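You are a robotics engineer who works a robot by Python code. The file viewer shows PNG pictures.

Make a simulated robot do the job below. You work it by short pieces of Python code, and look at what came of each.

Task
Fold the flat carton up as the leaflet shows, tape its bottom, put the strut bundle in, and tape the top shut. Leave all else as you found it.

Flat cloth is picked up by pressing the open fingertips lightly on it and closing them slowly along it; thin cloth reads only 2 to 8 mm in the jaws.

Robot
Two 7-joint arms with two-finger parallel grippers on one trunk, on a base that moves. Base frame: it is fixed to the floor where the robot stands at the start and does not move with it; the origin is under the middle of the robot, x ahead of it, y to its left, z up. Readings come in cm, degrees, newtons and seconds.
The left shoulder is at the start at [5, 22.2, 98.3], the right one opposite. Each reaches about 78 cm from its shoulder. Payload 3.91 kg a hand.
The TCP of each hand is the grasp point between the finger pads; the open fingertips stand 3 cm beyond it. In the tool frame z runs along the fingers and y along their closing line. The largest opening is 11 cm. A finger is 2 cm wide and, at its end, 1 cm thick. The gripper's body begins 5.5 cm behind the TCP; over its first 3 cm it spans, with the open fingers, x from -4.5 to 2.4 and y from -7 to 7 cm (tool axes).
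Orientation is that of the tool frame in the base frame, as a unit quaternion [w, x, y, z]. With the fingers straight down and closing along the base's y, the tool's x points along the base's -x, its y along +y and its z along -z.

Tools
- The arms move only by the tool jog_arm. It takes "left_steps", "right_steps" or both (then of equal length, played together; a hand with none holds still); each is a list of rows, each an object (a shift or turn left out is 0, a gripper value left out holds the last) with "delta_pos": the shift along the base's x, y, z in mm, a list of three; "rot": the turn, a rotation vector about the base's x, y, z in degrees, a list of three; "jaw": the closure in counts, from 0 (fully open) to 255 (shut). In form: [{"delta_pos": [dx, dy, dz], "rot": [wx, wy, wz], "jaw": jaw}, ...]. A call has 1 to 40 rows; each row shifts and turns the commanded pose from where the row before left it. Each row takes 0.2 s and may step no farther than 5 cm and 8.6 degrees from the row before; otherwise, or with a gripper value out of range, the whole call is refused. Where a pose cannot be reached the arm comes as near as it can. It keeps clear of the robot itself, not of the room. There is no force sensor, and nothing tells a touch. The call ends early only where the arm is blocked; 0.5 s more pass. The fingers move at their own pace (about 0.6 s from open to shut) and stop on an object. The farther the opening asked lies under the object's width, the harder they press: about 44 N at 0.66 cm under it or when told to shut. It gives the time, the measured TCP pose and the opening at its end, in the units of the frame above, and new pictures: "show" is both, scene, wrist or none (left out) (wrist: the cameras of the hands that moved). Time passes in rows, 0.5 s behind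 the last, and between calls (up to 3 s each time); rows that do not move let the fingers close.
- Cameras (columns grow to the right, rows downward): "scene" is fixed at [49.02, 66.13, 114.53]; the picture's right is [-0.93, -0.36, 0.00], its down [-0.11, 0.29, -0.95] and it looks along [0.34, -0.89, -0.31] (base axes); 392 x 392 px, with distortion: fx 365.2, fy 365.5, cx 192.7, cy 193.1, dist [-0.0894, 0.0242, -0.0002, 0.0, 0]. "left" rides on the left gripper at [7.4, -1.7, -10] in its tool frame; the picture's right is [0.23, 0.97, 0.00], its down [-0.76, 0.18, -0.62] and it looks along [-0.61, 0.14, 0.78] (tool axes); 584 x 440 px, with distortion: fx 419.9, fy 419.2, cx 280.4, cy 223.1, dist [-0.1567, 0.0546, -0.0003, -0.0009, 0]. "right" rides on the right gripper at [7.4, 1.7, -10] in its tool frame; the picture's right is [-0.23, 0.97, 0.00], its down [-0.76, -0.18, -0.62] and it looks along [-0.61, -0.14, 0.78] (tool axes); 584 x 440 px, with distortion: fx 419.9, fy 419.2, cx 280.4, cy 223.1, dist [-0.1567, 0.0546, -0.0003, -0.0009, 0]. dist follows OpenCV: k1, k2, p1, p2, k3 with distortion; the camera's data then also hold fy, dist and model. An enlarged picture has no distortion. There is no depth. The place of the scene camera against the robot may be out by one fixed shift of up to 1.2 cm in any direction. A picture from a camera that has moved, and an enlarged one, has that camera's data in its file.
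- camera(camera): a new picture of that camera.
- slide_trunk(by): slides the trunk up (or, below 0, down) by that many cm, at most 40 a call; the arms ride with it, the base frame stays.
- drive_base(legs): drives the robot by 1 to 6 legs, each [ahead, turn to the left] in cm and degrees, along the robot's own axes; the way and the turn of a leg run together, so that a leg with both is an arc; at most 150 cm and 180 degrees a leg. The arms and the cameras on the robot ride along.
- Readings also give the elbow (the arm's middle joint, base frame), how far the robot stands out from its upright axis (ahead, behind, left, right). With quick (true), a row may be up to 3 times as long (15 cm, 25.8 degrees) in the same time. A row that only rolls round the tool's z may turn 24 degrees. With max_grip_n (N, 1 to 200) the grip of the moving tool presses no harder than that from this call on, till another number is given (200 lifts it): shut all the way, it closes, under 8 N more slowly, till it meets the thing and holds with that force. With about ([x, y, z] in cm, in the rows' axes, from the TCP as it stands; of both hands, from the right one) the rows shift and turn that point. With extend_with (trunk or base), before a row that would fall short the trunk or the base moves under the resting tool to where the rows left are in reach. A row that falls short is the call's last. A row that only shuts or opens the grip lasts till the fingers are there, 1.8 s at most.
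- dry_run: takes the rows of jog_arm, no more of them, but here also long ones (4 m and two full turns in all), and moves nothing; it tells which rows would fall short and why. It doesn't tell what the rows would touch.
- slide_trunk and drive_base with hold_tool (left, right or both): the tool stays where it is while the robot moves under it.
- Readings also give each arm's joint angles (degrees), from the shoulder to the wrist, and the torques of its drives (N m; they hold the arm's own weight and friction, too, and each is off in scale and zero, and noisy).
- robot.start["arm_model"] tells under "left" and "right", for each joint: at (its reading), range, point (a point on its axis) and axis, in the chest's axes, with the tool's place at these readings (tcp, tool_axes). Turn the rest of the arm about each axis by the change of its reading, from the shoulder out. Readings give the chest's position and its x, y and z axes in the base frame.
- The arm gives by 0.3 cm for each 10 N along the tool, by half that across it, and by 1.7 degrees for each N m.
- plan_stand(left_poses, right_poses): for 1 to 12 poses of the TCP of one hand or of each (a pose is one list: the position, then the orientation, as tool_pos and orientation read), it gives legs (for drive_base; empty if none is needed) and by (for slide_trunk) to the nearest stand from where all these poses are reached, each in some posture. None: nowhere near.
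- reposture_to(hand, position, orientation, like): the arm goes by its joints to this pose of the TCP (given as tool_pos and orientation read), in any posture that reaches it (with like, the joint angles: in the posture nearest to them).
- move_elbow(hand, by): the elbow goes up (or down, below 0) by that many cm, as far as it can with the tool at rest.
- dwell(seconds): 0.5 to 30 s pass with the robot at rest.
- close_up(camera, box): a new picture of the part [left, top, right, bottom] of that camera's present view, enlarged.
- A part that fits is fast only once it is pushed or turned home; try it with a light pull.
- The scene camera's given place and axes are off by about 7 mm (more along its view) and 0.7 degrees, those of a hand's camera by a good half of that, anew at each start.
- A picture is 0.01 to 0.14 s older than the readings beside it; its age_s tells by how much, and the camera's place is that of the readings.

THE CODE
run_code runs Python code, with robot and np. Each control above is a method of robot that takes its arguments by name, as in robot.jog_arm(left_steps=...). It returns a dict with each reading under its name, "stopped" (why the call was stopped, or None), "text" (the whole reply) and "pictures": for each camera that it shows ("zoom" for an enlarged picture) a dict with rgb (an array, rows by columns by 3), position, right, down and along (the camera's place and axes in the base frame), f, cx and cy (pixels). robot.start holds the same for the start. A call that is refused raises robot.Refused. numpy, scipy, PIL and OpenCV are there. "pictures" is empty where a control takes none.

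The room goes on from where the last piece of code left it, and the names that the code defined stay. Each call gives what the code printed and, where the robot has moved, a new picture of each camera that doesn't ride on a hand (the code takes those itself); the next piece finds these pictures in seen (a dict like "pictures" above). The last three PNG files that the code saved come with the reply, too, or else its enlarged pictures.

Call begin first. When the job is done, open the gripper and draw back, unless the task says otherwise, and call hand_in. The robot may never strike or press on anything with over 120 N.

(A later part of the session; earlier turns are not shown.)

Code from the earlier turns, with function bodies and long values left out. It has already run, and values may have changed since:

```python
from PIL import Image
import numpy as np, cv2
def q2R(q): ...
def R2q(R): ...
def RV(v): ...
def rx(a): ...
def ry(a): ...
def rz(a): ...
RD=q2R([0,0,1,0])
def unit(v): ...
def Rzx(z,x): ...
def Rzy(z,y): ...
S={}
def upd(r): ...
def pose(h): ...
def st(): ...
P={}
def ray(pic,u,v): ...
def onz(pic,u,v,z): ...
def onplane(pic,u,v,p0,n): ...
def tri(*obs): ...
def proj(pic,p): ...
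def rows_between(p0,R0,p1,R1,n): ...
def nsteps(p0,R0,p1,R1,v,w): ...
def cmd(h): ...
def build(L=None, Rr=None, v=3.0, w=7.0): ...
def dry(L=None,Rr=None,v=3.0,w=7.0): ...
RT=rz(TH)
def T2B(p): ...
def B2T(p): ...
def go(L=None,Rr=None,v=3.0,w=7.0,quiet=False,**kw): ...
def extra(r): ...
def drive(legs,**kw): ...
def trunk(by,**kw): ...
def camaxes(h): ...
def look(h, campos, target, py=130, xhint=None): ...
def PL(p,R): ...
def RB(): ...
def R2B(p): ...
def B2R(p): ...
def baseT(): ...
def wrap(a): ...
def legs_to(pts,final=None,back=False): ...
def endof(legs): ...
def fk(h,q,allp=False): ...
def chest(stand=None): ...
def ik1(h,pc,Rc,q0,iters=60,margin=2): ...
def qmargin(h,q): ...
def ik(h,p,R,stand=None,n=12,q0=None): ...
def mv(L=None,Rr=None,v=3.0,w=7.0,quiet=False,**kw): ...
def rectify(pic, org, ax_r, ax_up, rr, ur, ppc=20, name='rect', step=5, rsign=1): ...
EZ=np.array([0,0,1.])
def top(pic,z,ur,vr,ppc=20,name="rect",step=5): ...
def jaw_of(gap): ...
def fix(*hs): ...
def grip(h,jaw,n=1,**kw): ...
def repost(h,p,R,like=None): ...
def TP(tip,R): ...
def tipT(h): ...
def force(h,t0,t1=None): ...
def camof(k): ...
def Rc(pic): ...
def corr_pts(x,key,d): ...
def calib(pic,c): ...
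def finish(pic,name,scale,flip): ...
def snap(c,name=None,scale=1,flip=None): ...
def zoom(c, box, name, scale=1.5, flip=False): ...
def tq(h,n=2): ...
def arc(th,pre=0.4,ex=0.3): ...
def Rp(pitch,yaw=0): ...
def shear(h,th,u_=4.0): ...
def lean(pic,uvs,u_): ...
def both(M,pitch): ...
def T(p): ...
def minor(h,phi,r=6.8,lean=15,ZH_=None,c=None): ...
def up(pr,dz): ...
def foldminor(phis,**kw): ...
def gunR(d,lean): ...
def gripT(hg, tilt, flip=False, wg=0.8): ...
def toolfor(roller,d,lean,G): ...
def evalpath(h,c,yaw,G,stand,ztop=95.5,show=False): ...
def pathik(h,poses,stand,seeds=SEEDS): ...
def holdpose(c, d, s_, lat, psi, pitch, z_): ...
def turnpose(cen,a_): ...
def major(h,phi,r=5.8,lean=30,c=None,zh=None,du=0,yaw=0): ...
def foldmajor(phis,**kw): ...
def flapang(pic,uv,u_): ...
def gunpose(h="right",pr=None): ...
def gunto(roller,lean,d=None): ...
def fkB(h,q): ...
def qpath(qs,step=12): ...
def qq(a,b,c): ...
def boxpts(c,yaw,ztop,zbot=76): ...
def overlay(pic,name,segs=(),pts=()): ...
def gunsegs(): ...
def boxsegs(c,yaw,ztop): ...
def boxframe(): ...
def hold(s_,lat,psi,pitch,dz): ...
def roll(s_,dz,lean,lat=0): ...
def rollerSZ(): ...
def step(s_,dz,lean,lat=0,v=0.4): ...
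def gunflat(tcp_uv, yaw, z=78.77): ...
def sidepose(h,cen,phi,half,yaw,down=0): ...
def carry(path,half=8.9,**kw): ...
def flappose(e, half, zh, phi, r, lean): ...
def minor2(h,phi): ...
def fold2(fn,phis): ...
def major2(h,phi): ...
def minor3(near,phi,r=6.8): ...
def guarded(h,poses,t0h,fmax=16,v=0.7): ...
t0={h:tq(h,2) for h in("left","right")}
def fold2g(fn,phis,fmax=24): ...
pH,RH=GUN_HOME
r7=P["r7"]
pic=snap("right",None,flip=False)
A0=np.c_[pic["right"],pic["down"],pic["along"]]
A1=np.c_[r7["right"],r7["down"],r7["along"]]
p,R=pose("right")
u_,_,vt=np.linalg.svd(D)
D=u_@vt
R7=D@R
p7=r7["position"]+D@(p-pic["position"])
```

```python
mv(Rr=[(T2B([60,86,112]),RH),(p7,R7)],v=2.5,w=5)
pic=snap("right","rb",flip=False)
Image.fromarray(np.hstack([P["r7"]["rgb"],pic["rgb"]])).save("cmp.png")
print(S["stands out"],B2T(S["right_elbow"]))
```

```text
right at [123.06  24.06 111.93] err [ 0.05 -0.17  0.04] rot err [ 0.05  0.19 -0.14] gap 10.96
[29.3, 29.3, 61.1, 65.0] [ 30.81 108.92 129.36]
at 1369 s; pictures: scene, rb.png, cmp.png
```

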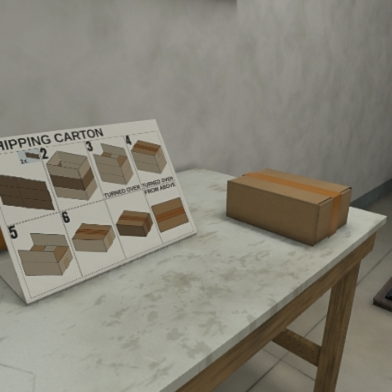

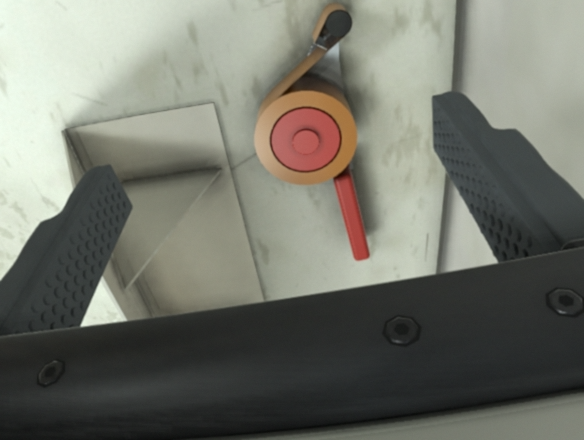

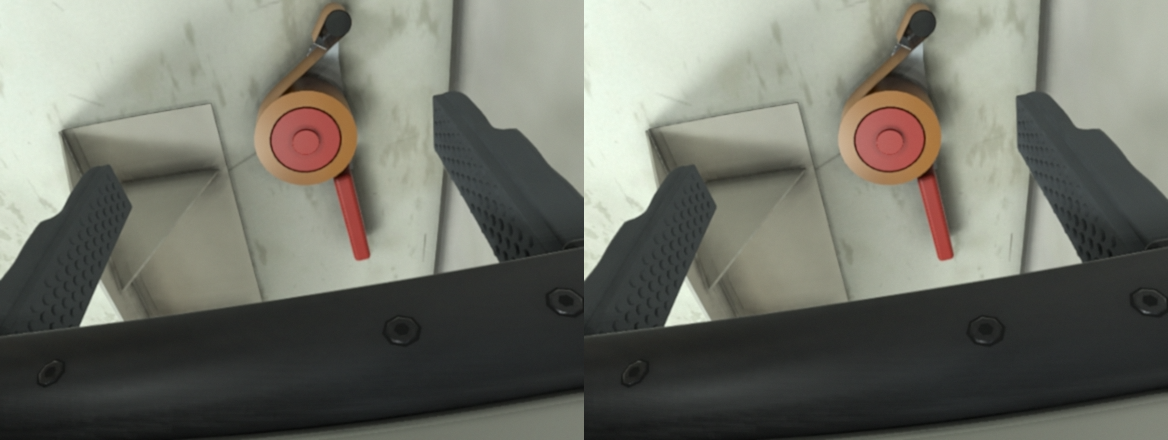

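```python
drive(legs_to([(5,158.5,True)],0))
mv(L=[(R2B([33,38,118]),RB()@ry(-10)@RD,0)],Rr=[(R2B([34,-42,116]),RB()@rz(-40)@ry(-10)@RD,0)],v=3,w=6)
upd(robot.dwell(seconds=5))
print(S["left_finger_gap"],S["right_finger_gap"],B2T(pose("left")[0]),B2T(pose("right")[0]))
zoom("scene",[210,120,370,280],"z1")
pic=snap("scene",None)
Image.fromarray(np.hstack([robot.start["pictures"]["scene"]["rgb"],pic["rgb"]])).resize((1568,784),Image.LANCZOS).save("cmp.png")
```

```text
base 100.46 101.08 -24.3 table [  4.55 158.71] 0.0 stopped None 
left at [146.21 122.   118.27] err [ 0.04 -0.13  0.27] rot err [ 0.24 -0.02  0.35] gap 10.99
right at [114.15  48.93 116.01] err [-0.01  0.12  0.01] rot err [-0.12  0.2   0.28] gap 10.96
10.99 10.96 [ 37.62 196.61 118.26] [ 38.47 116.8  116.02]
at 1380 s; pictures: scene, z1.png, cmp.png
```

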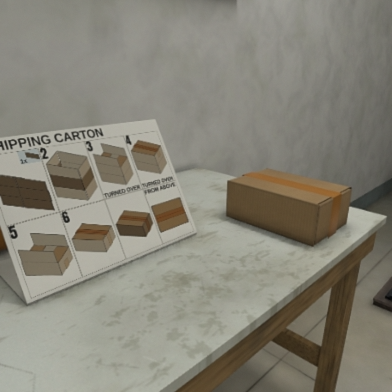

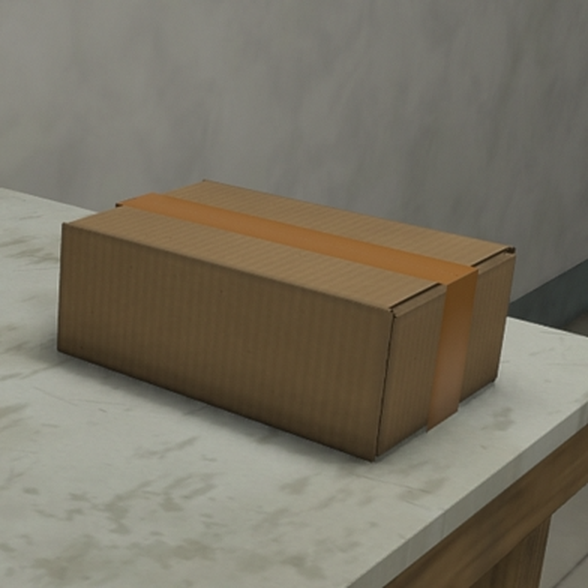

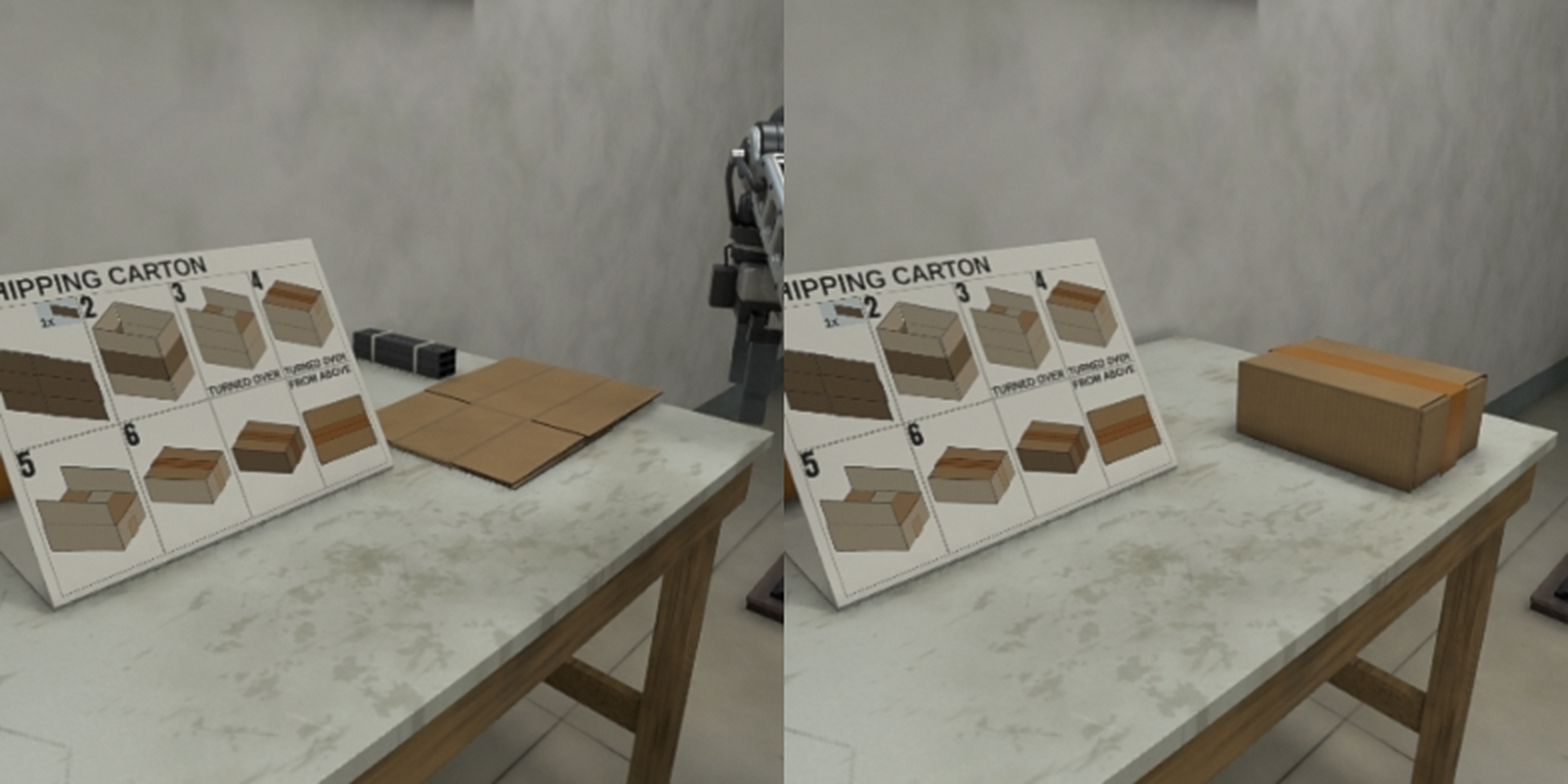

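Request:
hand_in()

```text
Handed in.
```

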